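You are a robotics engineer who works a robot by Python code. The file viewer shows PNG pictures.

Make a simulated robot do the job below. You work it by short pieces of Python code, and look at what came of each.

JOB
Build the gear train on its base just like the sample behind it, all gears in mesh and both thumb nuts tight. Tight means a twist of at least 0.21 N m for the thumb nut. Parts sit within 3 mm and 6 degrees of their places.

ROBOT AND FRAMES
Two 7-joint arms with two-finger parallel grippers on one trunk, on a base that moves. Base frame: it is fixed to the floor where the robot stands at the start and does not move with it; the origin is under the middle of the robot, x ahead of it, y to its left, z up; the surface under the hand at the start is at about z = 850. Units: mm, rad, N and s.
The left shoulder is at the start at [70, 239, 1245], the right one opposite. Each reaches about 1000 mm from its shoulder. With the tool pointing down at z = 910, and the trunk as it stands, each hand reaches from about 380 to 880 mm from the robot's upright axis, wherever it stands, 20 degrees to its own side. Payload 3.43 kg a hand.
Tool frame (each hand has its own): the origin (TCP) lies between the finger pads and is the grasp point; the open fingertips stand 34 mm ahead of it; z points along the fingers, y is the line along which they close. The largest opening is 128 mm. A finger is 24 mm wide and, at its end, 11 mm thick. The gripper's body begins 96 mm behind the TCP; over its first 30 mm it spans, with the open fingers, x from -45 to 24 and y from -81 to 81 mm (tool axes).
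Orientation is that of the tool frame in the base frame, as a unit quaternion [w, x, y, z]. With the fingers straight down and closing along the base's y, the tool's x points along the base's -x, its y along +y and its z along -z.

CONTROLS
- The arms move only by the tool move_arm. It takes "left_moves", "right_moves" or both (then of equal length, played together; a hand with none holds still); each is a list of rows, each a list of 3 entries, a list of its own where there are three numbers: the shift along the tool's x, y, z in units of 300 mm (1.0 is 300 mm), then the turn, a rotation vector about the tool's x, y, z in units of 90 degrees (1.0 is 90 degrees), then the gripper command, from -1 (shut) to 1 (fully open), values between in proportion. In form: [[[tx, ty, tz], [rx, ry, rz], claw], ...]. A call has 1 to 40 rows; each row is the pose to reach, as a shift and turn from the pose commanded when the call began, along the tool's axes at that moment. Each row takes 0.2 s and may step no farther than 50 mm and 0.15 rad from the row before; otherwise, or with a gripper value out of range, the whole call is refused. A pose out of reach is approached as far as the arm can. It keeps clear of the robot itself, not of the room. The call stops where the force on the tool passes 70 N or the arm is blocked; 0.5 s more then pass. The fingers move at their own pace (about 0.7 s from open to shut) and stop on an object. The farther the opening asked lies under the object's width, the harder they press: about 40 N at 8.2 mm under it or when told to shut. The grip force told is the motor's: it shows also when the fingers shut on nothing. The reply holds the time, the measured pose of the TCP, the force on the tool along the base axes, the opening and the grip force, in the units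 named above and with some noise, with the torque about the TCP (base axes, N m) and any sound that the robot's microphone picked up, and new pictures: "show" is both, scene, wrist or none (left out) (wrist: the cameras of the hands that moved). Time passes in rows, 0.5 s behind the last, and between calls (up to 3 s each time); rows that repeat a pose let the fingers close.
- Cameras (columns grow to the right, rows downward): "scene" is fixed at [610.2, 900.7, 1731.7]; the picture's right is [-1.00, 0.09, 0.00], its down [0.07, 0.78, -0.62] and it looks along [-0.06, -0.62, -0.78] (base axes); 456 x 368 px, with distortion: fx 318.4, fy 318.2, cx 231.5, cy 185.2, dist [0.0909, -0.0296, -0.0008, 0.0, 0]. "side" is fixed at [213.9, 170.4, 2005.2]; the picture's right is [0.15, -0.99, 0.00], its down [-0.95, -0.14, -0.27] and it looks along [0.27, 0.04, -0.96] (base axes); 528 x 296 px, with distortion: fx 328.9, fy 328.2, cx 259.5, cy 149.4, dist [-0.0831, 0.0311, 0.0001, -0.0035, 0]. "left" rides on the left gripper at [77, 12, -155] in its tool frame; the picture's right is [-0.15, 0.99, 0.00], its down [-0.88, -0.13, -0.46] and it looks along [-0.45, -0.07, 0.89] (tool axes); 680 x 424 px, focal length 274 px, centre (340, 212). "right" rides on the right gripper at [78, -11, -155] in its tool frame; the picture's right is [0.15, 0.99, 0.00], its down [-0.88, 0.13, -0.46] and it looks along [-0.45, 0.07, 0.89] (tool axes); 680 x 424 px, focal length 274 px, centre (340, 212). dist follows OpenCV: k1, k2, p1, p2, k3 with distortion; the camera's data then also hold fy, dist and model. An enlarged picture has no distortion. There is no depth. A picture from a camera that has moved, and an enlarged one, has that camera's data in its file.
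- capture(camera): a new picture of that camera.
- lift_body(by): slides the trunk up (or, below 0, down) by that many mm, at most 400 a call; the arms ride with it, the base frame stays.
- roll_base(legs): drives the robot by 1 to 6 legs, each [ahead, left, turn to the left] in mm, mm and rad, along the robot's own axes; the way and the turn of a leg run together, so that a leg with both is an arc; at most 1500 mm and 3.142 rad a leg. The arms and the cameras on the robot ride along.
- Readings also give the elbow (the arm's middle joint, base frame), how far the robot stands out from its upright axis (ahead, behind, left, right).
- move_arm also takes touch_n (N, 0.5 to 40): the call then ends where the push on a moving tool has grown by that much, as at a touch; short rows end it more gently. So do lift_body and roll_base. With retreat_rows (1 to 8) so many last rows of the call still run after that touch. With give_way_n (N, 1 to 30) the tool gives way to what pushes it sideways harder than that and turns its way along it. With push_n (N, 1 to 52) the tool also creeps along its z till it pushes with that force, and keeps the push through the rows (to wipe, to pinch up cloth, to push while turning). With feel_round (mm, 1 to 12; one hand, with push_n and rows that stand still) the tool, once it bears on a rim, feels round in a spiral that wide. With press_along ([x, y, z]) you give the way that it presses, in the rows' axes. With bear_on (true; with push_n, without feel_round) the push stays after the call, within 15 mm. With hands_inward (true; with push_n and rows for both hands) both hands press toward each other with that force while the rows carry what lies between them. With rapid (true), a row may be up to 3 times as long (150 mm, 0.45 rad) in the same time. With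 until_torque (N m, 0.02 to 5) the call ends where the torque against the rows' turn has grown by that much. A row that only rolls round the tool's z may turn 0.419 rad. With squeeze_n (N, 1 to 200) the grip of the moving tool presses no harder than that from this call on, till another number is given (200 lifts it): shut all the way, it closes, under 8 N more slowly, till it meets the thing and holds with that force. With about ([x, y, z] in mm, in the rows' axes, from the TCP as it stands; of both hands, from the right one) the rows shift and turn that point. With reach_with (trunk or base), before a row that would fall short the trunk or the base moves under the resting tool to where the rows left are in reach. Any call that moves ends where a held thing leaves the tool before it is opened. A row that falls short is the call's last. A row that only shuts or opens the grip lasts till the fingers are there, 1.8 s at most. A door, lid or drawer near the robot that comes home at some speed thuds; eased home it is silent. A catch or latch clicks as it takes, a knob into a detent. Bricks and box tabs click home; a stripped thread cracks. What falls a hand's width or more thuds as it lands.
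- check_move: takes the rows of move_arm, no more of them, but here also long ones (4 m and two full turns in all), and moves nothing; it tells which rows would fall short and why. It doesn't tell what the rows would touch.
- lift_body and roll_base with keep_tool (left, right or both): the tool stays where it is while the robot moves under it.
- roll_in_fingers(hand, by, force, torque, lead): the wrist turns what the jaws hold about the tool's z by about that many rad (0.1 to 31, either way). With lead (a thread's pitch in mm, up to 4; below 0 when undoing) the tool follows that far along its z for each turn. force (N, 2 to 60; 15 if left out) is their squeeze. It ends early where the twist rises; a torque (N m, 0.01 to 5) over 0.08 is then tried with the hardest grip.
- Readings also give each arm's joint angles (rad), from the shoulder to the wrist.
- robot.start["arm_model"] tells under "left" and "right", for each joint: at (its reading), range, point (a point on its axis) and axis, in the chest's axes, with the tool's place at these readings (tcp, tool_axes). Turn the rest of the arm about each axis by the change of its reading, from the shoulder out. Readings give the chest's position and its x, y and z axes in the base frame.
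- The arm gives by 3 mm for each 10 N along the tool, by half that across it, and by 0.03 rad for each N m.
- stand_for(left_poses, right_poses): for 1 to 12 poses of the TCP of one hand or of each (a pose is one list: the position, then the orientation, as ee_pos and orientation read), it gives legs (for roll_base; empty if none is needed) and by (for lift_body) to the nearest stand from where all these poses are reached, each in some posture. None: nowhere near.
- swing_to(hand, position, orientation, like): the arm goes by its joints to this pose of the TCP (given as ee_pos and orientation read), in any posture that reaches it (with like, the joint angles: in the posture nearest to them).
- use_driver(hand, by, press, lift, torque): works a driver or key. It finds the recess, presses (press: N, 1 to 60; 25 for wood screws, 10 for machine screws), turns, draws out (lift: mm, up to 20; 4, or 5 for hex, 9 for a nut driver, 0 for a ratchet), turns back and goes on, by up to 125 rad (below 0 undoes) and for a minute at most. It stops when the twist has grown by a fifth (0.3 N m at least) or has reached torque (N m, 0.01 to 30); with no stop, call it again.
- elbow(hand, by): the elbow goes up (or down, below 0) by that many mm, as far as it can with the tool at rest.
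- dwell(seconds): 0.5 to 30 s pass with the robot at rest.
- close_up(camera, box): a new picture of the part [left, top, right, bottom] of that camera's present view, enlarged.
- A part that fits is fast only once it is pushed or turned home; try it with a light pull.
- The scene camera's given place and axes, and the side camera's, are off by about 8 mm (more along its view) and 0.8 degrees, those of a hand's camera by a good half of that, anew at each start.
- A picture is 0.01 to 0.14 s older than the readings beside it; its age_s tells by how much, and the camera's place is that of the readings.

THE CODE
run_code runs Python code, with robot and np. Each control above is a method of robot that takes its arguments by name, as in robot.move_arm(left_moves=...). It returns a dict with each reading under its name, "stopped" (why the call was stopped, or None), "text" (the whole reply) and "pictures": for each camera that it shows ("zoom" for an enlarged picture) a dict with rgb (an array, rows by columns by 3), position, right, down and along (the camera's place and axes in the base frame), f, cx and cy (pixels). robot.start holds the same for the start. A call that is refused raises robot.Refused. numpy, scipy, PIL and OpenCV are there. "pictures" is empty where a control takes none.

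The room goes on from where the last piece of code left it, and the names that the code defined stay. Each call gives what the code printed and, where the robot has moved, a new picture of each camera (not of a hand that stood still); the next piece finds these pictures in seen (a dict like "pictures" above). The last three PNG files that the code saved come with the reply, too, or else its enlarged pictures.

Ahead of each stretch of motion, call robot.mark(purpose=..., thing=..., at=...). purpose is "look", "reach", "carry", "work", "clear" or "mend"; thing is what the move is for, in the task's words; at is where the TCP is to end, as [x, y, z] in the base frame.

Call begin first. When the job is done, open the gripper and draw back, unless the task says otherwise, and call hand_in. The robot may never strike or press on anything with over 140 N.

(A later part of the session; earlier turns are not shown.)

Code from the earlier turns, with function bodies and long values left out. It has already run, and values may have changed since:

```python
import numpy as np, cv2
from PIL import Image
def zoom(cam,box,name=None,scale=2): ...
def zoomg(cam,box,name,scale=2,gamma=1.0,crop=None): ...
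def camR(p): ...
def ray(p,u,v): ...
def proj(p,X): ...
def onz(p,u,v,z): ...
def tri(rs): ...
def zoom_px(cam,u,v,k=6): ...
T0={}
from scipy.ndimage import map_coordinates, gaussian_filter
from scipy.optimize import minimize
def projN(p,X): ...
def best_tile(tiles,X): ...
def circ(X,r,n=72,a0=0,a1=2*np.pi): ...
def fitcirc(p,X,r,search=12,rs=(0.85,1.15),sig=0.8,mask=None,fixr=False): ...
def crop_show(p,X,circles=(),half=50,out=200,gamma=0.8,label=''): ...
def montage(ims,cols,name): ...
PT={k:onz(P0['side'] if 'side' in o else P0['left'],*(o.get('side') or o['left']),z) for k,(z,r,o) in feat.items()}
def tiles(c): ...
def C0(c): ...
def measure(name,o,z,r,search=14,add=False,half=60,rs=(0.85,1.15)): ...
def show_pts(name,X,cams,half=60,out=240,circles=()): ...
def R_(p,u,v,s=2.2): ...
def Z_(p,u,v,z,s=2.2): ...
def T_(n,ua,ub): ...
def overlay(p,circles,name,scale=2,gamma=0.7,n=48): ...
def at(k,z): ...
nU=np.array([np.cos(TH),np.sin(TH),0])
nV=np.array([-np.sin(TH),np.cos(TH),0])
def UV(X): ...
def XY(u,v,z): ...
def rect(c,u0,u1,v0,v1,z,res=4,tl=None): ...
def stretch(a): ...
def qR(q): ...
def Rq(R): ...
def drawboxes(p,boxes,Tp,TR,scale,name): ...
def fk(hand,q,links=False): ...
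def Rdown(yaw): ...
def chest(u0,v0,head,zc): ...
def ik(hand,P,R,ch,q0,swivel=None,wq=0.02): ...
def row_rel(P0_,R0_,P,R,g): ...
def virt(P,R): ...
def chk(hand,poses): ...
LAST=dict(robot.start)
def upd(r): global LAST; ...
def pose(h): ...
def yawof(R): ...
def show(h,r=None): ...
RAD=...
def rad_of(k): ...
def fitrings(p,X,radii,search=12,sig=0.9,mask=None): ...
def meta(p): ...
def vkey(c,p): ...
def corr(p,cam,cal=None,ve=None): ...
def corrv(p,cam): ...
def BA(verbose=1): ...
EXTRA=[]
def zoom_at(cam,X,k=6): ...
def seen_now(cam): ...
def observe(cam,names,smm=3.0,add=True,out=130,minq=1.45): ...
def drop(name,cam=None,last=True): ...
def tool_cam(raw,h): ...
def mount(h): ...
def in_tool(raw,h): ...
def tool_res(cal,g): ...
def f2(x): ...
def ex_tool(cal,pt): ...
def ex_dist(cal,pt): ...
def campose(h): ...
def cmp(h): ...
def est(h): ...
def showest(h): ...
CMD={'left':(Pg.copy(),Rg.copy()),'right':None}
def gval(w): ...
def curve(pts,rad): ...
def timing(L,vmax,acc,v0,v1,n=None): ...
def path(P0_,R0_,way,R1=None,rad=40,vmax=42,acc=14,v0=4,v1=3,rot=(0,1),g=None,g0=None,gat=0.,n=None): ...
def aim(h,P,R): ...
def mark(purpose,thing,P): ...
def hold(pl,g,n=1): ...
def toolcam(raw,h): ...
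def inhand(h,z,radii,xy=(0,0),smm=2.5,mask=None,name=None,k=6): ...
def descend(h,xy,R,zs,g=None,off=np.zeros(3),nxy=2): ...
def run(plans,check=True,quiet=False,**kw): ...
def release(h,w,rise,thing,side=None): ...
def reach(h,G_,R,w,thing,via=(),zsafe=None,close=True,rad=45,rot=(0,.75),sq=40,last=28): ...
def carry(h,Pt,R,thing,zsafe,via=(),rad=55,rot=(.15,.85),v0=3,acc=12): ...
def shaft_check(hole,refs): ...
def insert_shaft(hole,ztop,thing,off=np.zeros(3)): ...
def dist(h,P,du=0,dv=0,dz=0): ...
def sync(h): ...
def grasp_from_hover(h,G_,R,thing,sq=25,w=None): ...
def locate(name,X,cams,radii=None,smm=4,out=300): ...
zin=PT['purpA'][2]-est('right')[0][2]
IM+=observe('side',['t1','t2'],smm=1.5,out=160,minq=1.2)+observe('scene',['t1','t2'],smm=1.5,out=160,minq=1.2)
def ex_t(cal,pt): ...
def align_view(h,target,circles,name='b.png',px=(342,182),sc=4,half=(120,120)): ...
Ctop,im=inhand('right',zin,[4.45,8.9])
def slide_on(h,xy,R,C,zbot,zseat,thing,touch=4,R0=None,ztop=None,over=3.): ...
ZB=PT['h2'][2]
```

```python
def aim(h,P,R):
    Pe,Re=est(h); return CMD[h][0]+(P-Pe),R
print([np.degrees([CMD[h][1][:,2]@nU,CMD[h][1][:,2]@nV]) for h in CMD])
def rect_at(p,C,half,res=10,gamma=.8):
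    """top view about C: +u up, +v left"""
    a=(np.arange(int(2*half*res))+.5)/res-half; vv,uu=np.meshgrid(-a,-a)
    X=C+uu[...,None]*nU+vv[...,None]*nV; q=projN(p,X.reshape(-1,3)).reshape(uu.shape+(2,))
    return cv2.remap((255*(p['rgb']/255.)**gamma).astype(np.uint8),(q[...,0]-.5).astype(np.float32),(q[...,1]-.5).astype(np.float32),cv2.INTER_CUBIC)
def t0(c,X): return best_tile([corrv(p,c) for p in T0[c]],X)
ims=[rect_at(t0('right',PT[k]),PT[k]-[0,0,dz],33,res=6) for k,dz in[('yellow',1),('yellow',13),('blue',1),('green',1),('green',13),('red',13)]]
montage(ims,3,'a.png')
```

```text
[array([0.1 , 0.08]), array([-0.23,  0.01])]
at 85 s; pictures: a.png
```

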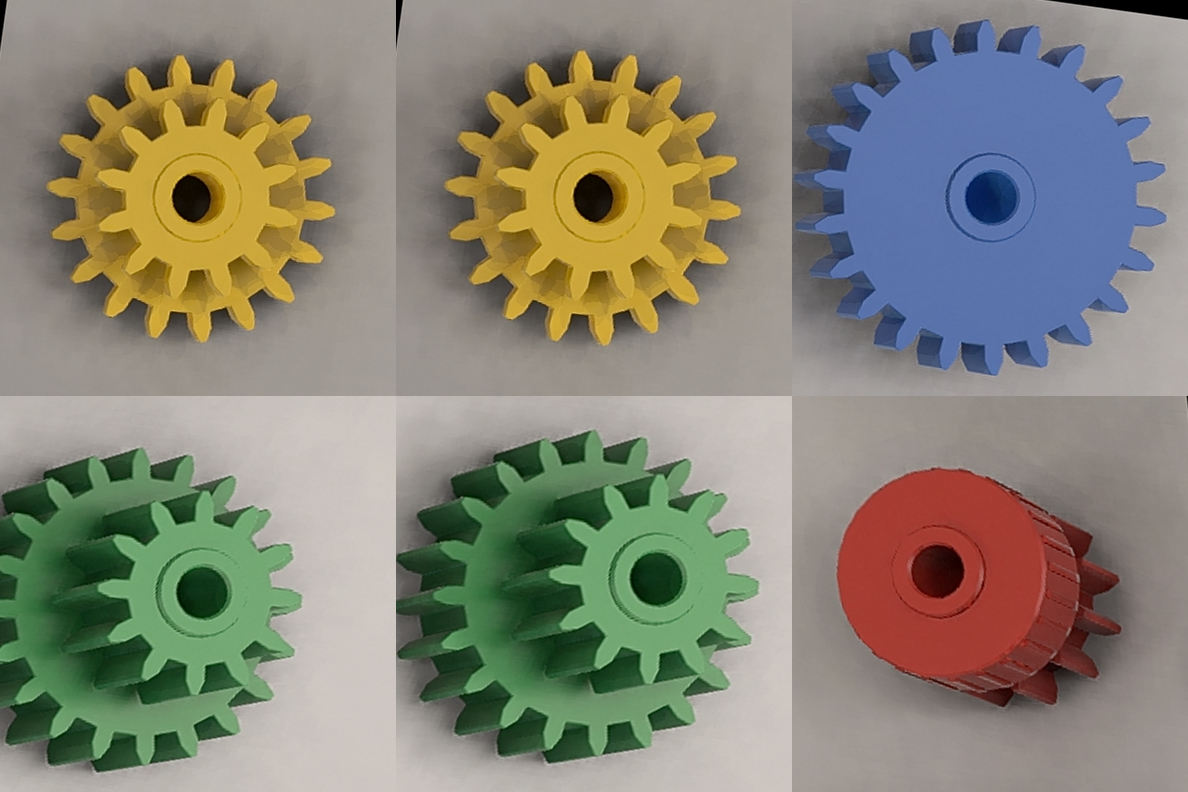

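```python
def teeth(C,N,ph,frame=None,dense=False):
    """outline points and outward normals of N teeth; ph: angle of a tooth (deg) from e1 toward e2"""
    e1,e2=frame or (nU,nV); rp=1.25*N
    prof=[(-2.4,1.42,0),(-1.6,1.42,0),(-.8,1.42,0),(0,1.35,.25),(.7,1.1,.4),(1.4,.8,.45)]
    L=[(rp+d,s*w,nr,s) for d,w,nr in prof for s in(-1,1)]+[(rp+2.05,0,1,0)]
    L=np.array(L,float); a=np.radians(ph+np.arange(N)*360/N)[:,None]
    er=np.cos(a)[...,None]*e1+np.sin(a)[...,None]*e2; et=-np.sin(a)[...,None]*e1+np.cos(a)[...,None]*e2
    P=C+er*L[None,:,0,None]+et*L[None,:,1,None]; n=er*L[None,:,2,None]+et*L[None,:,3,None]; n/=np.linalg.norm(n,axis=-1,keepdims=True)
    return P.reshape(-1,3),n.reshape(-1,3),np.repeat(np.degrees(a[:,0])%360,len(L))
def gear_phase(p,C,N,frame=None,sector=None,fitxy=False,colour=None):
    im=p['rgb'].astype(np.float32); g=[gaussian_filter(im[...,c],.8) for c in range(3)]; H,W=im.shape[:2]
    def sample(Q): return np.stack([map_coordinates(ch,[Q[...,1]-.5,Q[...,0]-.5],order=1,mode='nearest') for ch in g],-1)
    w=max(.25,1.2*np.linalg.norm(C-p['position'])/p['f'])
    def sc(ph,d=(0,0)):
        P,n,a=teeth(C+np.r_[d,0],N,ph,frame); v=np.sqrt(np.linalg.norm(sample(projN(p,P+n*w))-sample(projN(p,P-n*w)),axis=-1)+1)
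        wt=np.ones(len(a))
        if sector is not None: wt=sum(np.clip((hw-np.abs((a-c+180)%360-180))/8+.5,0,1) for c,hw in sector)
        return (v*wt).sum()/wt.sum()
    phs=np.arange(0,360/N,.2); s=np.array([sc(x) for x in phs]); ph=phs[s.argmax()]; d=np.zeros(2)
    if fitxy:
        o=minimize(lambda x:-sc(x[0],x[1:]),np.r_[ph,0,0],method='Nelder-Mead',options=dict(initial_simplex=np.r_[ph,0,0]+np.vstack([np.zeros(3),np.diag([.5,.25,.25])]),xatol=.02)); ph=o.x[0];d=o.x[1:]
    return ph%(360/N),s.max()/np.median(s),d
def gear_show(p,C,gears,half=34,out=400,frame=None,label='',gamma=.7):
    ppm=p['f']/((C-p['position'])@p['along']); hf=half*ppm; u,v=proj(p,C); s=out/(2*hf)
    im=crop_show(p,C,half=hf,out=out,label=label,gamma=gamma)
    for Cg,N,ph,col in gears:
        for q in projN(p,teeth(Cg,N,ph,frame)[0]): cv2.circle(im,(int(((q[0]-u+hf)*s-.5)*16),int(((q[1]-v+hf)*s-.5)*16)),10,col,-1,cv2.LINE_AA,4)
    return im
PH={};ims=[]
for k,lst in {'yellow':[(12,.7),(18,13.3)],'green':[(12,.7),(20,13.3)],'blue':[(22,.7)]}.items():
    for c in('right',):
        p=t0(c,PT[k]); gs=[]
        for N,dz in lst:
            ph,q,d=gear_phase(p,PT[k]-[0,0,dz],N,fitxy=True); PH[k,N]=ph; print(k,N,c,'%.1f q%.2f'%(ph,q),UV(np.r_[d,0])); gs.append((PT[k]-[0,0,dz]+np.r_[d,0],N,ph,(255,0,255)))
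        ims.append(gear_show(p,PT[k]-[0,0,6],gs,out=440))
montage(ims,3,'a.png')
zq=zoomg('right',[490,10,600,85],'b.png',2,.6)
```

```text
yellow 12 right 16.7 q2.45 [-0.03  0.07  0.  ]
yellow 18 right 4.7 q2.29 [-0.02  0.03  0.  ]
green 12 right 26.9 q2.09 [ 0.1  -0.13  0.  ]
green 20 right 0.8 q1.58 [ 0.18 -0.59  0.  ]
blue 22 right 1.4 q2.30 [0.02 0.05 0.  ]
at 85 s; pictures: a.png, b.png
```

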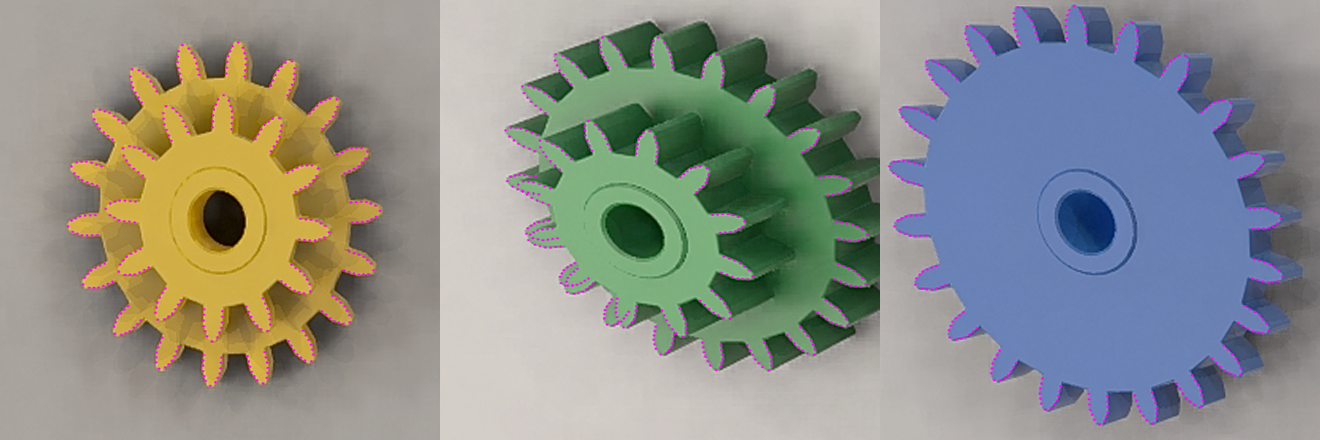

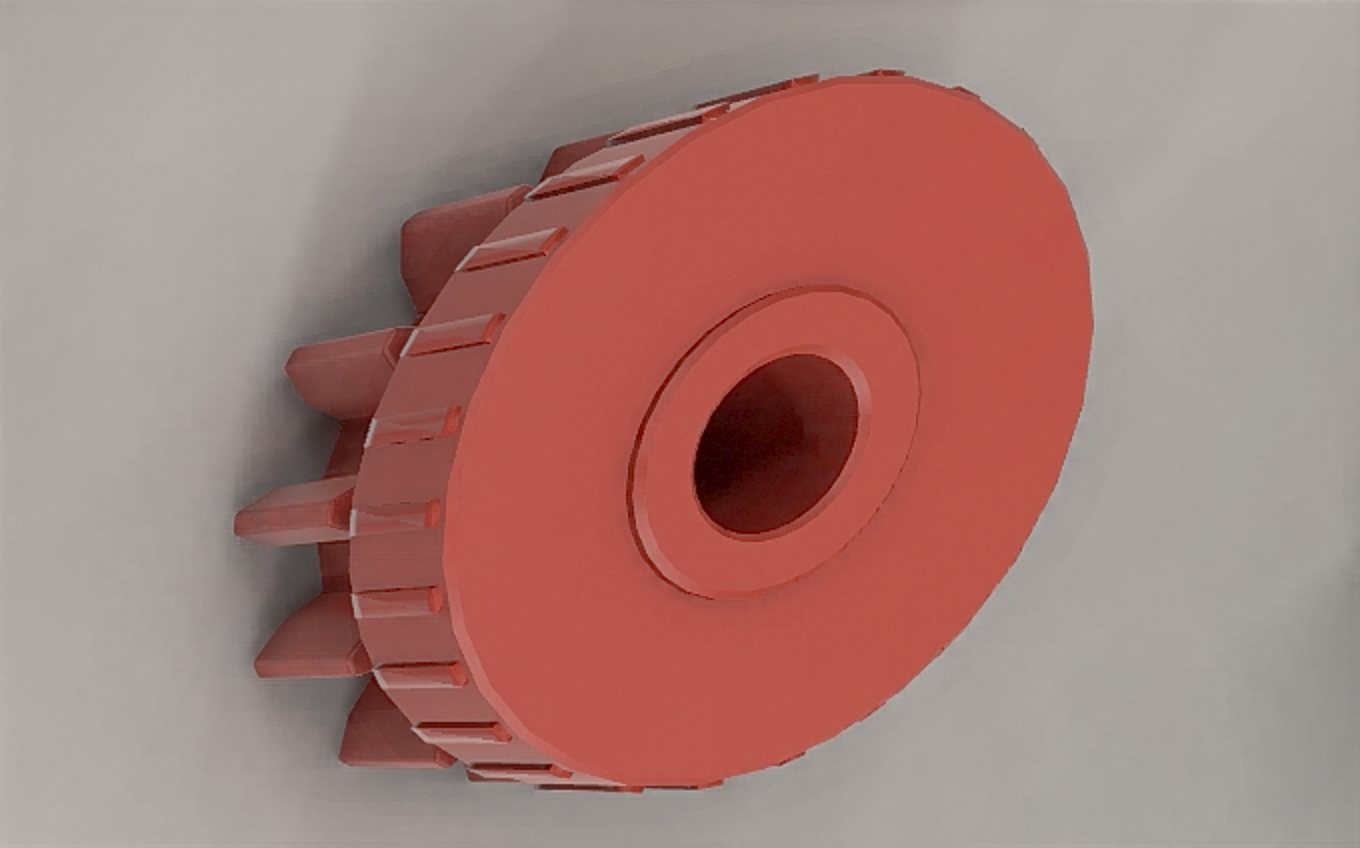

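```python
def release(h,w,rise,thing,side=None):
    P,R=CMD[h]; pl=[(P,R,gval(w))]
    pl+=path(P,R,[P+[0,0,rise]] if side is None else [P+[0,0,rise],P+[0,0,rise]+side],rad=12,acc=9,v0=2,v1=6)
    mark('clear',thing,pl[-1][0]); r=run({h:pl},quiet=True); assert not r['stopped']; return r
def reach(h,G_,R,w,thing,via=(),zsafe=None,wc=None,rad=45,rot=(0,.75),sq=7,last=28,gat=0.,vr=60):
    P,R0=CMD[h]; zs=zsafe if zsafe is not None else max(P[2],G_[2]+70)
    pl=path(P,R0,list(via)+[np.r_[G_[:2],zs],G_],R,rad=[vr]*len(via)+[min(rad,zs-G_[2]-last)],rot=rot,g=gval(w),gat=gat,acc=10,v1=1)
    if wc is not None: pl=hold(hold(hold(pl,gval(w)),gval(wc+7.5)),gval(wc))
    mark('reach',thing,G_); return run({h:pl},squeeze_n=sq)
release('right',28,66,'purple spacer')
G_=PT['yellow']+[0,0,23.7]
r=reach('right',G_,Rdown(91.7),46,'yellow gear',via=[XY(487,10,975)],zsafe=972,wc=29.5,sq=7.5,last=25)
```

```text
6 rows []
right uvz [487.11 -84.69 894.9 ] yaw 91.63 lean [-0.27 -0.21] F [-0.21 -0.35 -0.1 ] M [0.01, -0.02, 0.03] w 33.3 grip 10.3 stopped None
   q [ 0.86  0.58 -1.9   2.21 -2.48  1.43  0.21] elbow [ 543. -407. 1206.] chest z 1458.4 t 90.1
right est [487.24 -83.79 895.56] yaw 91.71 lean [-0.21 -0.23] bias [-0.11 -0.73 -1.3 ]
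14 rows []
at 90 s; pictures: scene, right, side
```

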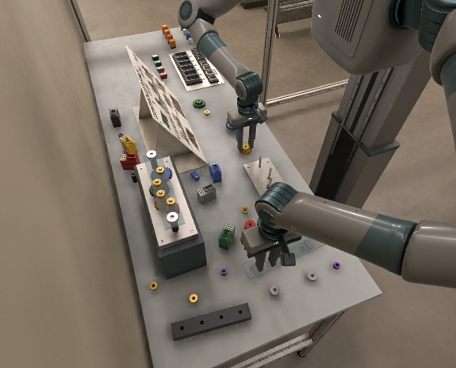

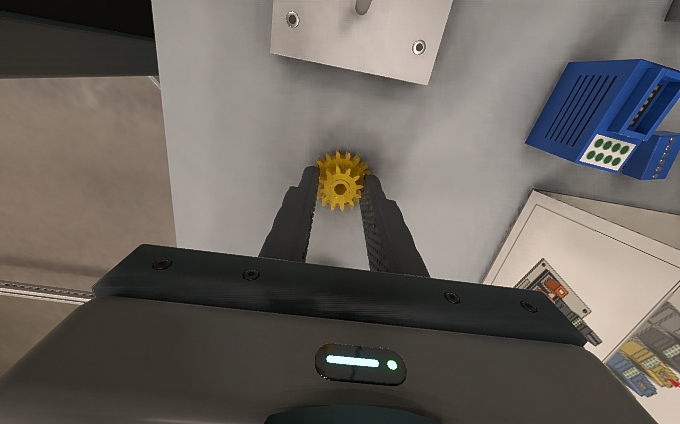

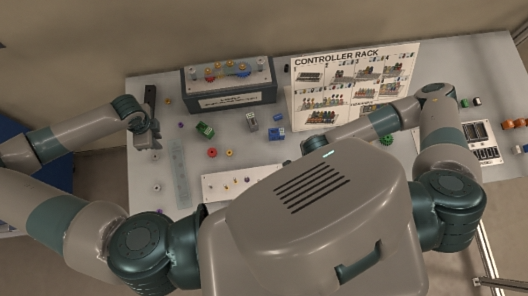

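```python
zin=PT['yellow'][2]-(895.56+894.9+896.86-.6)/3; Ctop,im=inhand('right',zin,[4.45,7.3]); print(Ctop)
r=carry('right',np.r_[PT['h2'][:2],979.],Rdown(90),'yellow gear',998,rad=[50,18])
IM=observe('right',['h1','h2','t1','studL','bushB','red'],smm=3,out=160); BA(0); showest('right')
Ctop,im=inhand('right',zin,[4.45,7.3]); print(Ctop); montage(IM+[cv2.resize(im,(160,160))],7,'a.png')
align_view('right',PT['t2'],[(Ctop,4.45),(Ctop-[0,0,12.8],24.55),(Ctop-[0,0,.7],17.05)],px=(342,172),sc=2,half=(260,210))
```

```text
[  1.15   0.4  -22.42]
right uvz [488.57 164.89 978.7 ] yaw 90.07 lean [-0.16  0.02] F [-0.84  0.67 -0.2 ] M [0.03, -0.01, 0.02] w 32.7 grip 8.7 stopped None
   q [ 0.92 -0.03 -1.74  1.96 -2.22  1.69  0.43] elbow [ 601. -153. 1196.] chest z 1456.8 t 93.3
right est [489.22 164.71 979.  ] yaw 90.05 lean [-0.13 -0.02] bias [ 1.35 -0.52  0.  ]
12 rows []
right est [488.71 164.93 978.66] yaw 90.11 lean [-0.18  0.04] bias [ 0.84 -0.3  -0.34]
[  1.17   0.45 -22.42]
target in tool [  0.53   0.62 -51.92]
at 93 s; pictures: scene, right, side, a.png, b.png
```

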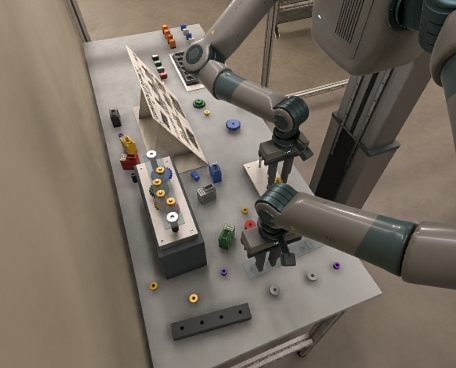

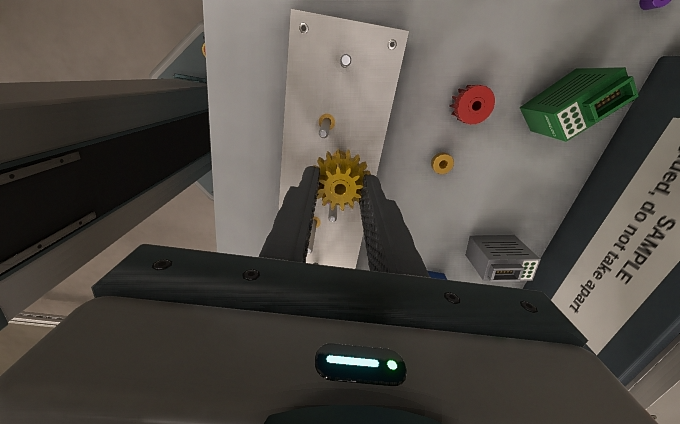

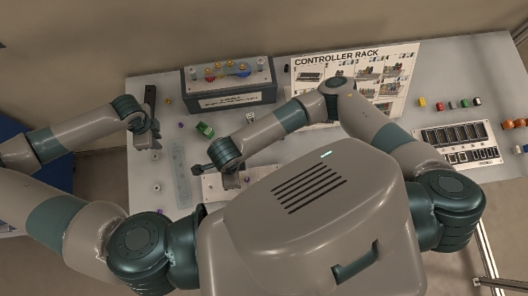

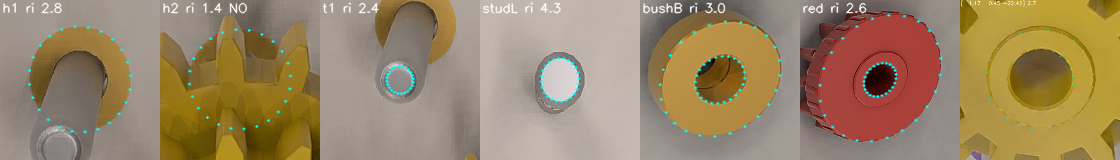

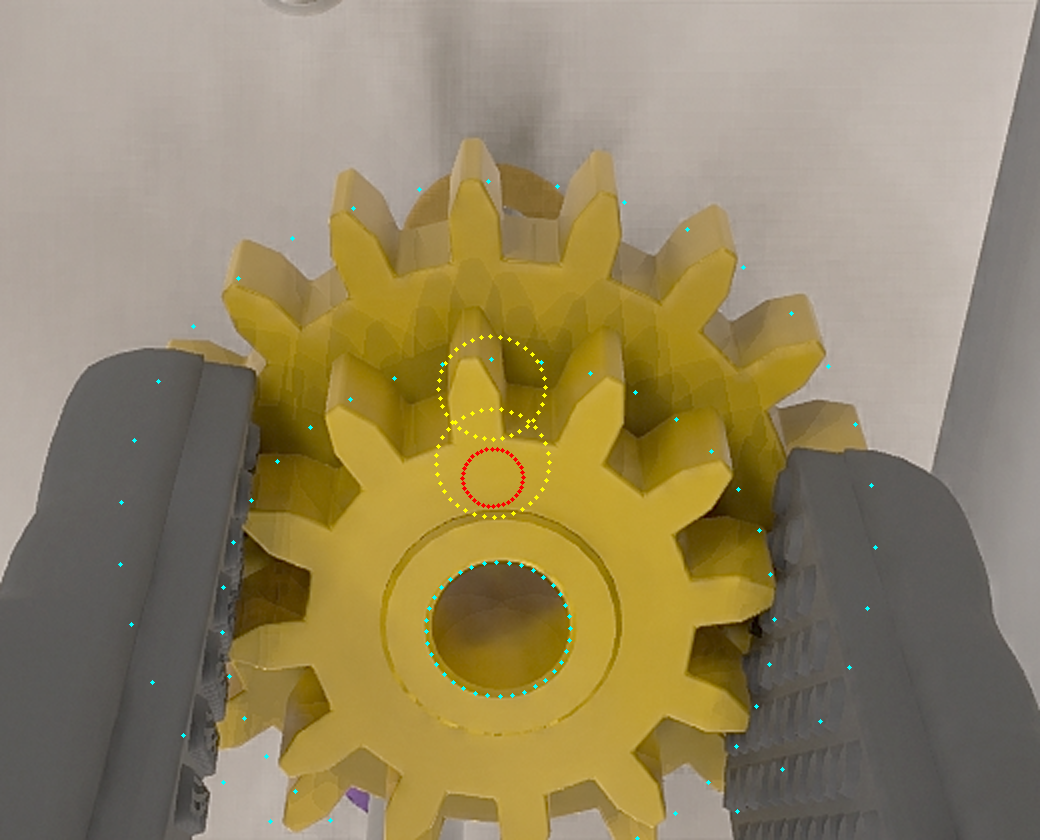

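```python
ZB=PT['h2'][2]
e=slide_on('right',PT['t2'],Rdown(90),Ctop,zin-24,ZB,'yellow gear')
IM=observe('right',['h1','t1','studL','bushB','red'],smm=3,out=160); BA(0); showest('right')
C2,im=inhand('right',zin,[4.45,7.3]); print(C2); montage(IM+[cv2.resize(im,(160,160))],7,'a.png')
```

```text
right uvz [488.02 162.34 916.2 ] yaw 90.07 lean [-0.16  0.02] F [0.56 0.14 0.2 ] M [0.0, -0.01, 0.0] w 32.7 grip 9.4 stopped stopped in row 19 (right hand): the force on the tool changed by as much as was asked; the commanded pose now lies on the row's line, as far along as the tool got
   q [ 0.86 -0.02 -1.81  1.84 -2.31  1.58  0.37] elbow [ 581. -159. 1172.] chest z 1456.7 t 97.7
right est [488.01 164.69 916.16] yaw 90.06 lean [-0.27 -0.01] bias [ 0.48  0.06 -0.02]
19 rows []
seat error 0.2
right est [488.16 163.85 915.96] yaw 90.10 lean [-0.26 -0.03] bias [ 0.62 -0.78 -0.21]
[  1.56   0.18 -22.42]
at 98 s; pictures: scene, right, side, a.png
```

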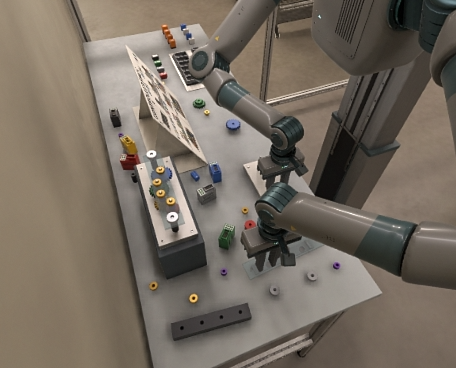

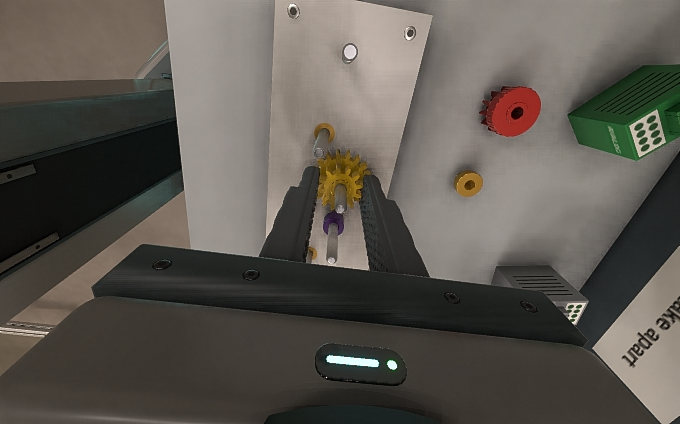

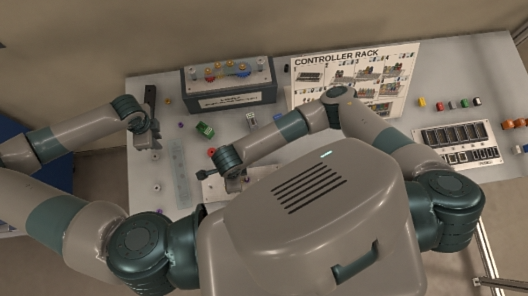

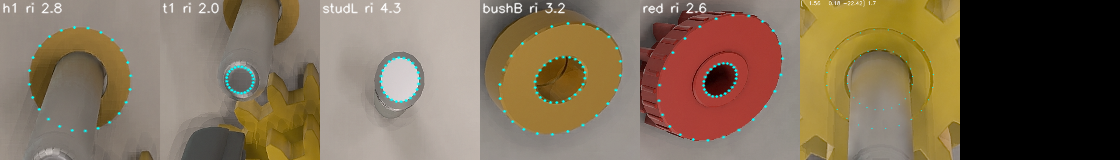

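```python
sync('right')
release('right',44,56,'yellow gear')
G_=PT['green']+[0,0,24.2]
r=reach('right',G_,Rdown(101.9),46,'green gear',via=[XY(492,0,978)],zsafe=965,wc=29.5,sq=7.5,last=25)
zinG=PT['green'][2]-(LAST['right_ee_pos'][2]+campose('right')[0][2]+G_[2]-.6)/3
IM=observe('right',['bushA','tubeA'],smm=3,out=300); BA(0); showest('right')
Cg,im=inhand('right',zinG,[4.45,7.3]); print(Cg); IM.append(cv2.resize(im,(300,300)))
for c in ('side','scene'):
    C=PT['h2']+[0,0,24]; p=corr(zoom_at(c,C),c); gs=[]
    for N,dz in[(12,.7),(18,12.8)]:
        ph,q,d=gear_phase(p,C-[0,0,dz],N); print(c,N,'%.1f q%.2f'%(ph,q)); gs.append((C-[0,0,dz],N,ph,(255,0,255)))
    IM.append(gear_show(p,C,gs,out=300))
montage(IM,5,'a.png')
```

```text
6 rows []
right uvz [ 563.38 -401.48  899.5 ] yaw 101.55 lean [-0.08  0.08] F [ 0.39 -0.43  1.7 ] M [0.0, 0.01, -0.01] w 32.9 grip 9.3 stopped None
   q [ 1.08  1.24 -1.98  1.97 -2.18  0.87 -0.78] elbow [ 406. -597. 1367.] chest z 1456.8 t 105.6
right est [ 565.95 -400.72  897.87] yaw 101.66 lean [-0.13  0.06] bias [-0.69  2.24  0.73]
22 rows []
right est [ 565.04 -402.05  897.8 ] yaw 101.70 lean [-0.15  0.02] bias [-1.6   0.91  0.66]
[  0.43   0.5  -25.03]
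side 12 15.6 q1.37
side 18 3.2 q1.33
scene 12 21.0 q1.05
scene 18 15.8 q1.09
at 106 s; pictures: scene, right, side, a.png
```

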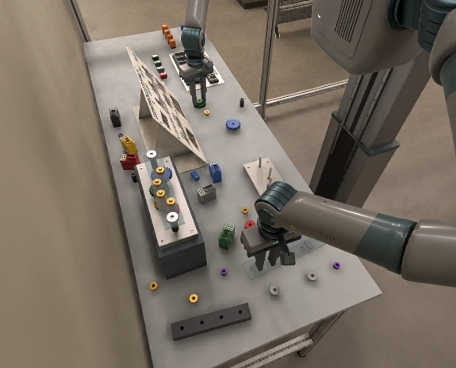

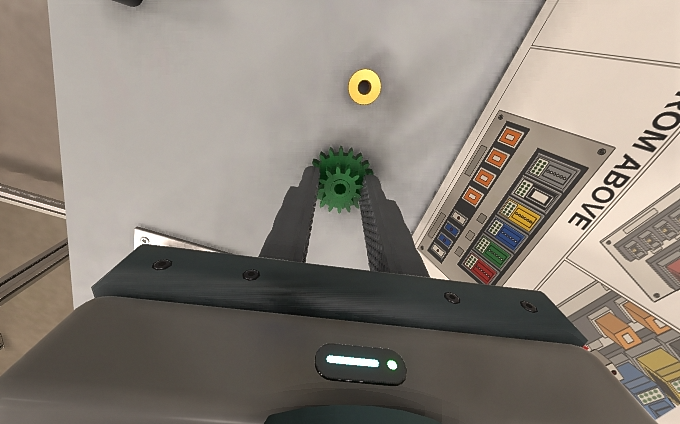

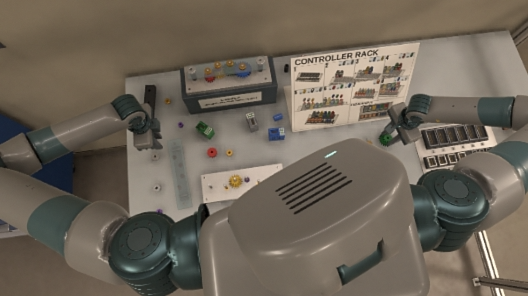

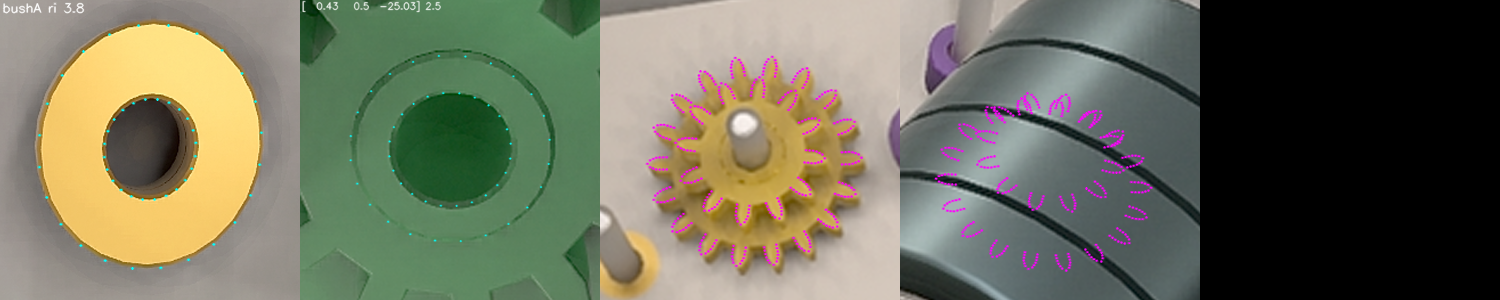

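```python
ZT=PT['yellow'][2]-24
p=corrv(zq,'right'); Cr=np.r_[PT['red'][:2],ZT]
for uv in [(236,520),(288,368),(255,665),(402,232),(342,760)]:
    o,d=ray(p,uv[0]/2,uv[1]/2); X=onz(p,uv[0]/2,uv[1]/2,ZT+1.2); w=UV(X-Cr); print(np.hypot(*w[:2]).round(2),np.degrees(np.arctan2(w[1],w[0]))%30)
ph,q,d=gear_phase(p,Cr+[0,0,1],12,sector=[(200,50)]); print(ph,q)
p2=corrv(zoom_at('left',Cr+[0,0,10]),'left'); ph2,q2,d=gear_phase(p2,Cr+[0,0,1],12,sector=[(90,45)]); print(ph2,q2)
montage([gear_show(p,Cr+[0,0,8],[(Cr+[0,0,1],12,ph,(0,255,255))],half=26,out=500),gear_show(p2,Cr+[0,0,8],[(Cr+[0,0,1],12,ph2,(0,255,255))],half=26,out=500)],2,'a.png')
def mesh_phase(A,NA,phA,B,NB):
    w=UV(B-A); th=np.degrees(np.arctan2(w[1],w[0])); fA=((th-phA)/(360/NA))%1; fB=(.5-fA)%1
    return (th+180-fB*360/NB)%(360/NB)
print('want',mesh_phase(PT['h2'],18,3.1,PT['h1'],12))
```

```text
16.83 13.523624002307002
17.15 15.922298045626889
16.34 13.720650898425475
17.47 17.541514547864665
16.05 15.442539808011503
14.0 1.5072168490437472
23.200000000000003 1.2842040668583323
want 5.356754978938511
at 106 s; pictures: a.png
```

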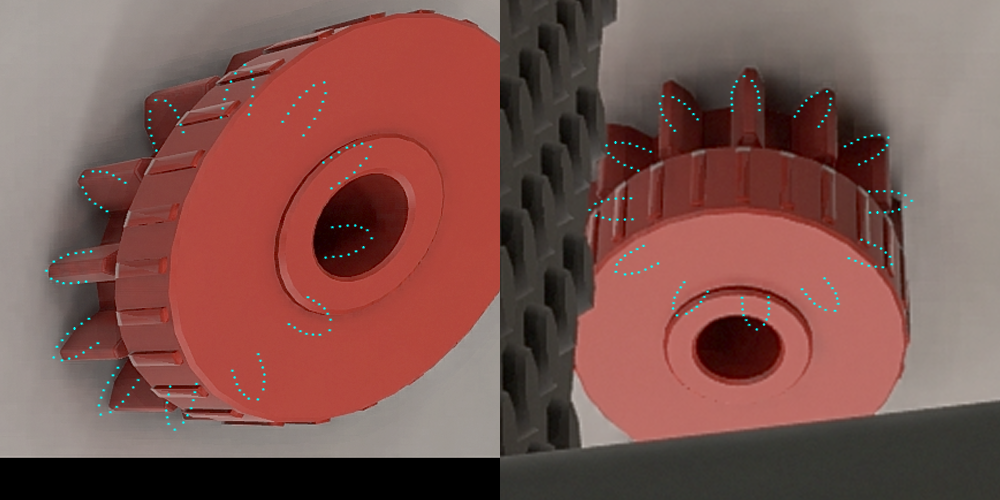

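```python
sync('left')
G_=np.r_[PT['red'][:2],ZT+48]
r=reach('left',G_,Rdown(100),48,'red gear',zsafe=975,wc=30.5,sq=7.5,last=25)
IM=observe('left',['nutA','nutB','purpB','purpC'],smm=3,out=200); BA(0); showest('left')
zinR=ZT+24-est('left')[0][2]
Cr,im=inhand('left',zinR,[4.45,7.3]); print(Cr); IM.append(cv2.resize(im,(200,200))); montage(IM,5,'a.png')
TF=(np.array([1.,0,0]),np.array([0,1.,0]))
p=toolcam(zoom_px('left',343,178),'left')
ph,q,d=gear_phase(p,Cr-[0,0,23.2],12,frame=TF,sector=[(0,45)]); print('phase in tool',ph,q,'-> world',(ph+yawof(est('left')[1]))%30)
Image.fromarray(gear_show(p,Cr-[0,0,12],[(Cr-[0,0,23.2],12,ph,(0,255,255))],half=26,out=900,frame=TF,gamma=.5)).save('b.png')
```

```text
left uvz [609.2  234.22 898.8 ] yaw 99.80 lean [ 0.24 -0.1 ] F [0.83 0.69 1.5 ] M [-0.02, -0.03, -0.02] w 32.5 grip 10.4 stopped None
   q [ 0.96  0.74 -1.77  2.02  0.86 -1.26  0.05] elbow [ 541.  542. 1257.] chest z 1457.3 t 109.4
left est [607.88 233.3  899.81] yaw 99.78 lean [ 0.26 -0.  ] bias [ 1.92 -1.52  2.79]
13 rows []
left est [607.65 233.84 899.76] yaw 99.83 lean [0.25 0.  ] bias [ 1.69 -0.98  2.73]
[  0.8   -0.12 -26.73]
phase in tool 8.4 1.5003825009250387 -> world 18.227267417605816
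at 109 s; pictures: scene, left, side, a.png, b.png
```

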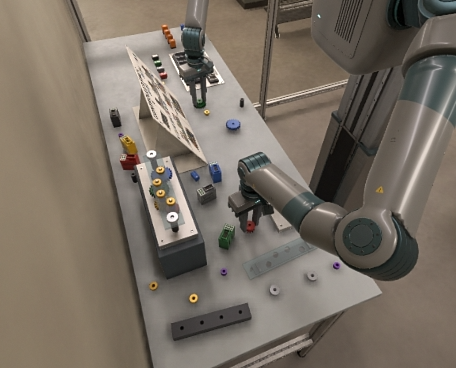

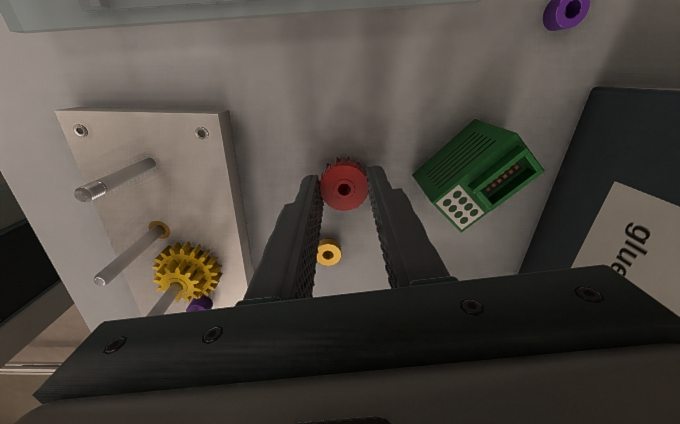

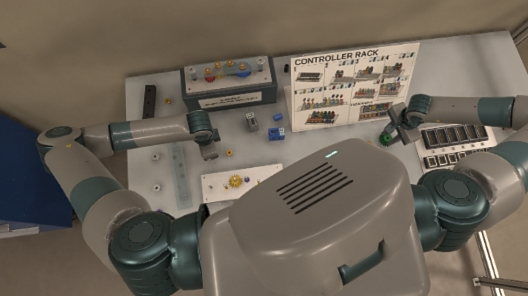

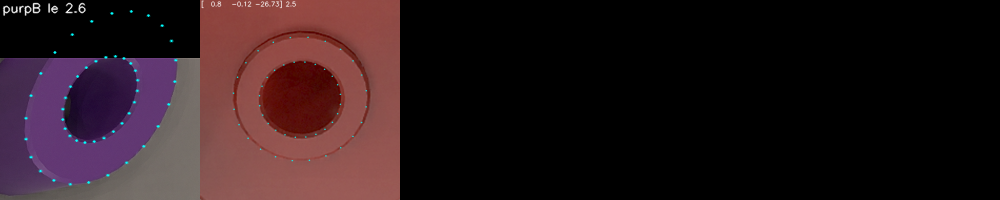

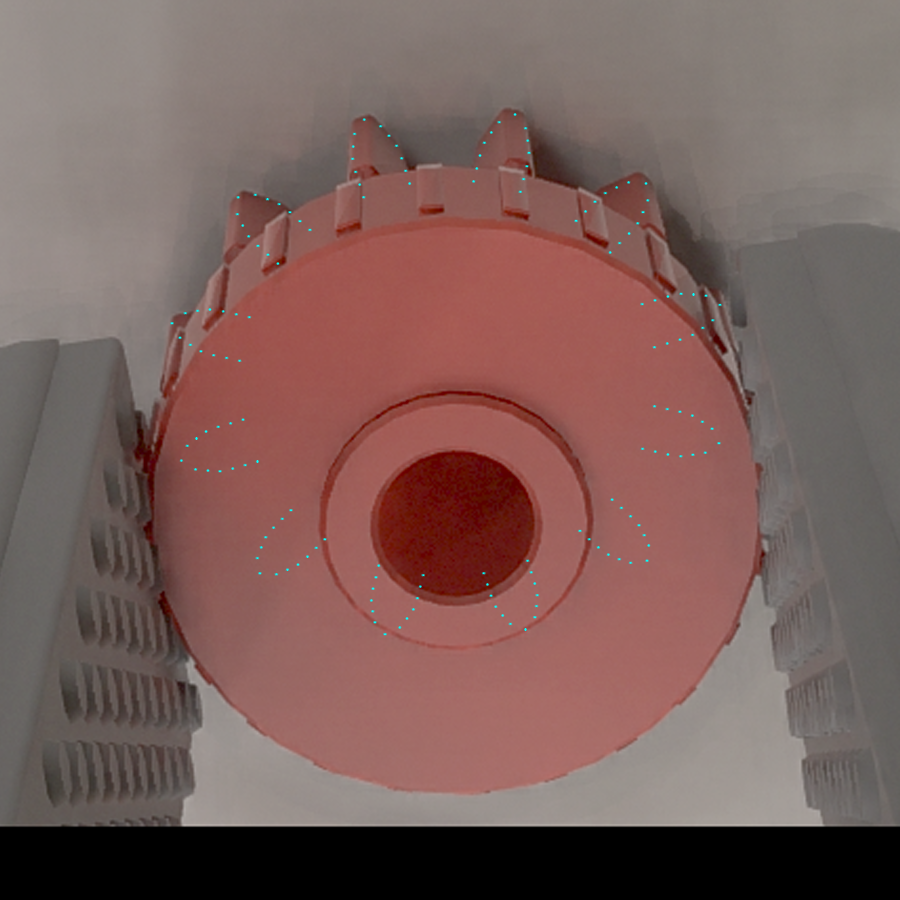

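```python
drop('purpB','left')
IM=observe('left',['bushB','studL','t1'],smm=3,out=200); BA(0); showest('left')
ZT=PT['yellow'][2]-24; zinR=ZT+24-est('left')[0][2]; Cr,im=inhand('left',zinR,[4.45,7.3]); print(Cr)
C=PT['h2']+[0,0,24]; p=corrv(zoom_at('left',C,k=5),'left'); gs=[]
for N,dz in[(12,.7),(18,12.8)]:
    ph_,q,d=gear_phase(p,C-[0,0,dz],N); print(N,'%.1f q%.2f'%(ph_,q)); gs.append((C-[0,0,dz],N,ph_,(255,0,255)))
IM.append(gear_show(p,C,gs,out=200,half=45))
sync('left')
P,R0=CMD['left']; Rr=Rdown(117.0); Pt=np.r_[PT['h1'][:2]-(Rr@[Cr[0],-Cr[1],0])[:2],984.]
pl=path(P,R0,[np.r_[P[:2],992],np.r_[Pt[:2]+30*nU[:2],990],Pt],Rr,rad=[55,15],acc=10,v0=3,v1=2,rot=(.2,.95))
mark('carry','red gear',Pt); r=run({'left':pl})
IM+=observe('left',['studL','bushB','nutA','purpC'],smm=3,out=200); BA(0); showest('left')
Cr,im=inhand('left',zinR,[4.45,7.3]); print(Cr); montage(IM,5,'a.png')
p=toolcam(zoom_px('left',343,178),'left')
ph,q,d=gear_phase(p,Cr-[0,0,23.2],12,frame=TF,sector=[(0,45)]); print('phase in tool',ph,q,'-> world',(ph+yawof(est('left')[1]))%30)
align_view('left',PT['t1'],[(Cr,4.45),(Cr-[0,0,23.2],17.05),(Cr-[0,0,.7],17.)],px=(342,172),sc=2,half=(260,210))
```

```text
left est [608.15 233.98 899.16] yaw 99.77 lean [0.28 0.02] bias [ 2.19 -0.83  2.13]
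[  1.13  -0.16 -25.99]
12 15.4 q2.01
18 3.6 q1.58
left uvz [468.44 196.77 981.9 ] yaw 116.88 lean [0. 0.] F [ 0.05  0.51 -0.3 ] M [0.02, -0.02, 0.02] w 32.5 grip 10.4 stopped None
   q [ 0.85  0.7  -1.75  2.48  0.72 -1.63  0.71] elbow [ 526.  531. 1223.] chest z 1456.9 t 112.5
left est [466.63 197.51 981.31] yaw 116.99 lean [-0.01  0.07] bias [-4.12  0.22 -2.69]
9 rows []
left est [468.3  197.42 981.71] yaw 116.94 lean [0.05 0.07] bias [-2.45  0.14 -2.29]
[  1.07  -0.27 -25.99]
phase in tool 8.4 2.376165024914293 -> world 5.338129143771894
target in tool [  0.1   -2.05 -54.86]
at 112 s; pictures: scene, left, side, a.png, b.png
```

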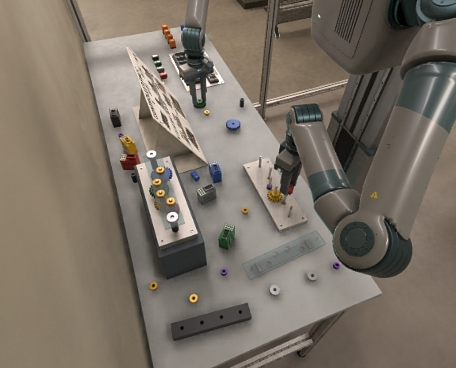

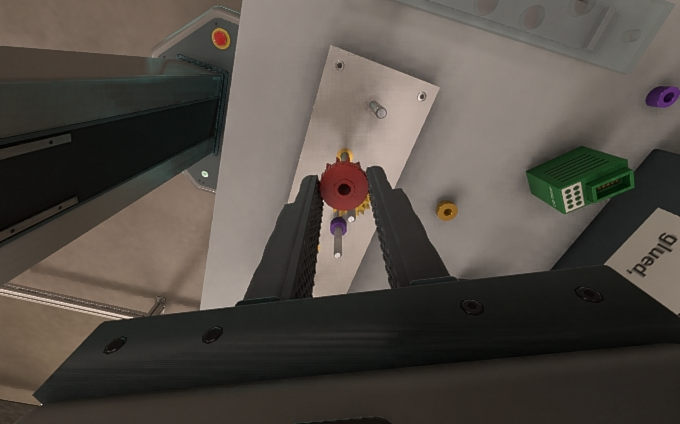

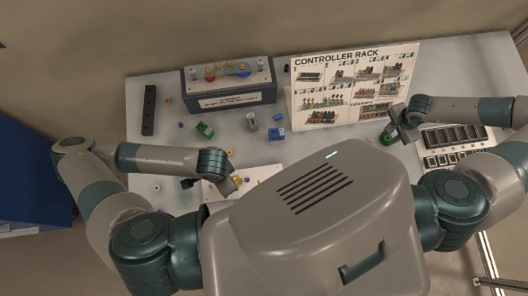

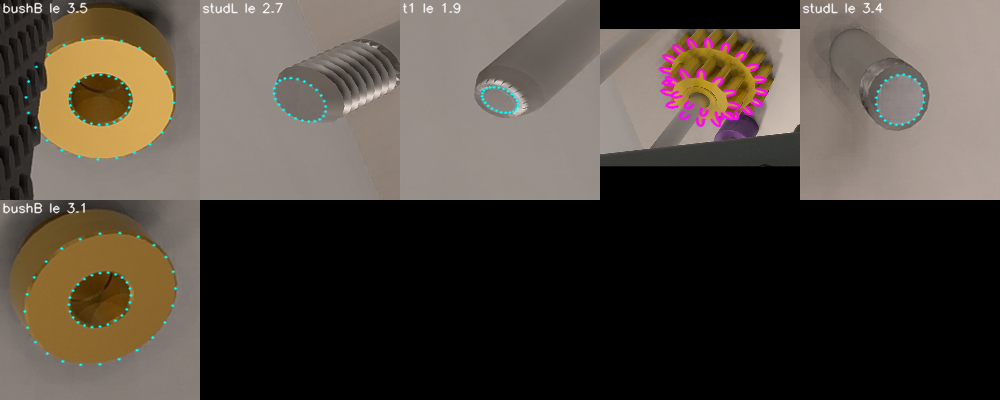

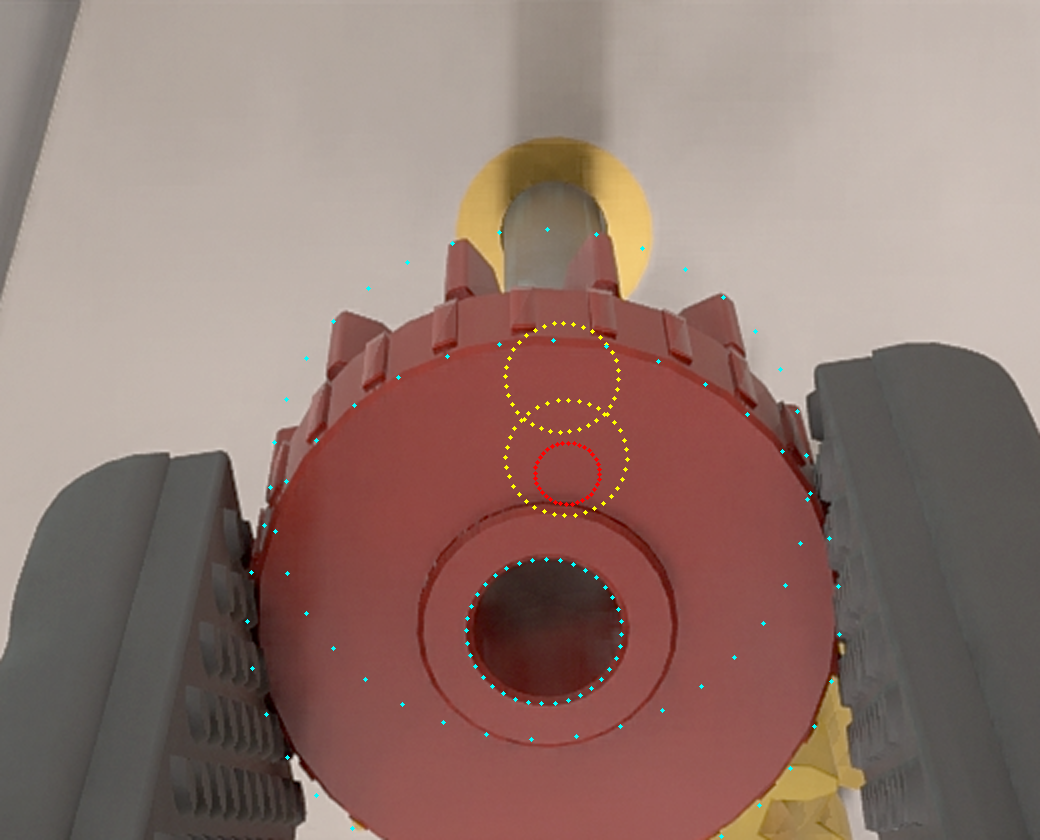

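```python
IM=observe('left',['h1','purpB'],smm=1.5,out=200,minq=1.2); BA(0); showest('left'); montage(IM,4,'a.png')
ZB=PT['h2'][2]
e=slide_on('left',PT['t1'],Rdown(117.0),Cr,zinR-24,ZB,'red gear')
```

```text
left est [468.37 197.44 981.62] yaw 116.97 lean [0.03 0.03] bias [-2.38  0.15 -2.38]
left uvz [471.21 199.08 977.5 ] yaw 116.88 lean [0. 0.] F [ 0.12  0.07 -0.3 ] M [-0.04, -0.01, 0.02] w 32.5 grip 10.4 stopped stopped in row 5 (left hand): the force on the tool changed by as much as was asked; the commanded pose now lies on the row's line, as far along as the tool got
   q [ 0.84  0.71 -1.75  2.47  0.72 -1.62  0.7 ] elbow [ 522.  533. 1225.] chest z 1456.8 t 114.0
left est [470.86 198.42 978.55] yaw 116.98 lean [-0.04  0.11] bias [-1.89  1.14  0.52]
19 rows []
seat error 58.7
at 114 s; pictures: scene, left, side, a.png
```

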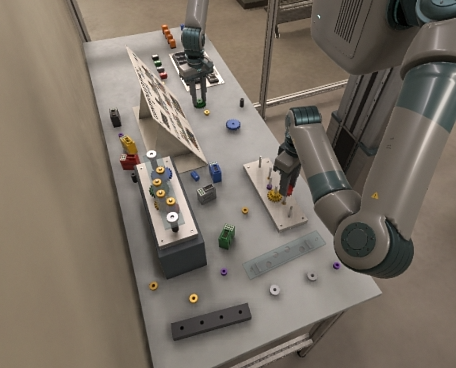

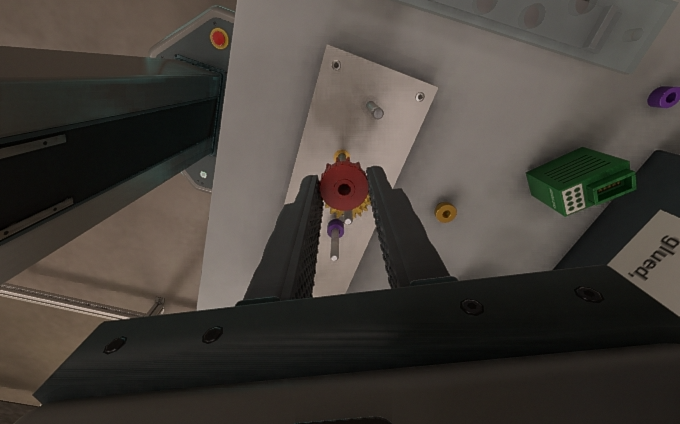

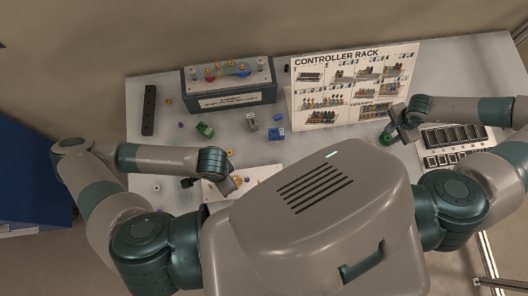

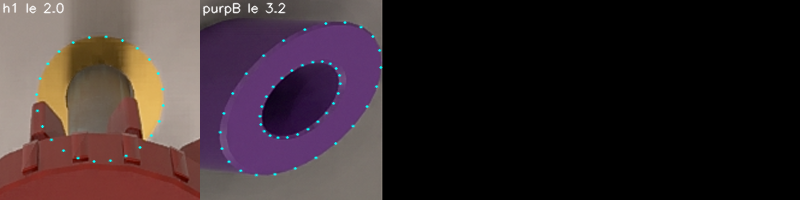

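```python
IM=observe('left',['h1','purpB','studL','bushB','t3'],smm=2.5,out=200,minq=1.2); BA(0); showest('left')
Cr2,im=inhand('left',zinR,[4.45,7.3]); print(Cr2); montage(IM+[cv2.resize(im,(200,200))],6,'a.png')
align_view('left',PT['t1'],[(Cr2,4.45),(Cr2-[0,0,23.2],17.05),(Cr2-[0,0,.7],17.)],px=(342,172),sc=2,half=(260,210))
print(UV(PT['t1']),UV(PT['h1']))
```

```text
left est [471.18 198.25 977.71] yaw 116.98 lean [-0.08  0.05] bias [-1.57  0.96 -0.31]
[  1.02  -0.28 -25.99]
target in tool [  0.65   0.8  -50.77]
[470.1  198.51 926.95] [470.27 198.28 869.44]
at 114 s; pictures: a.png, b.png
```

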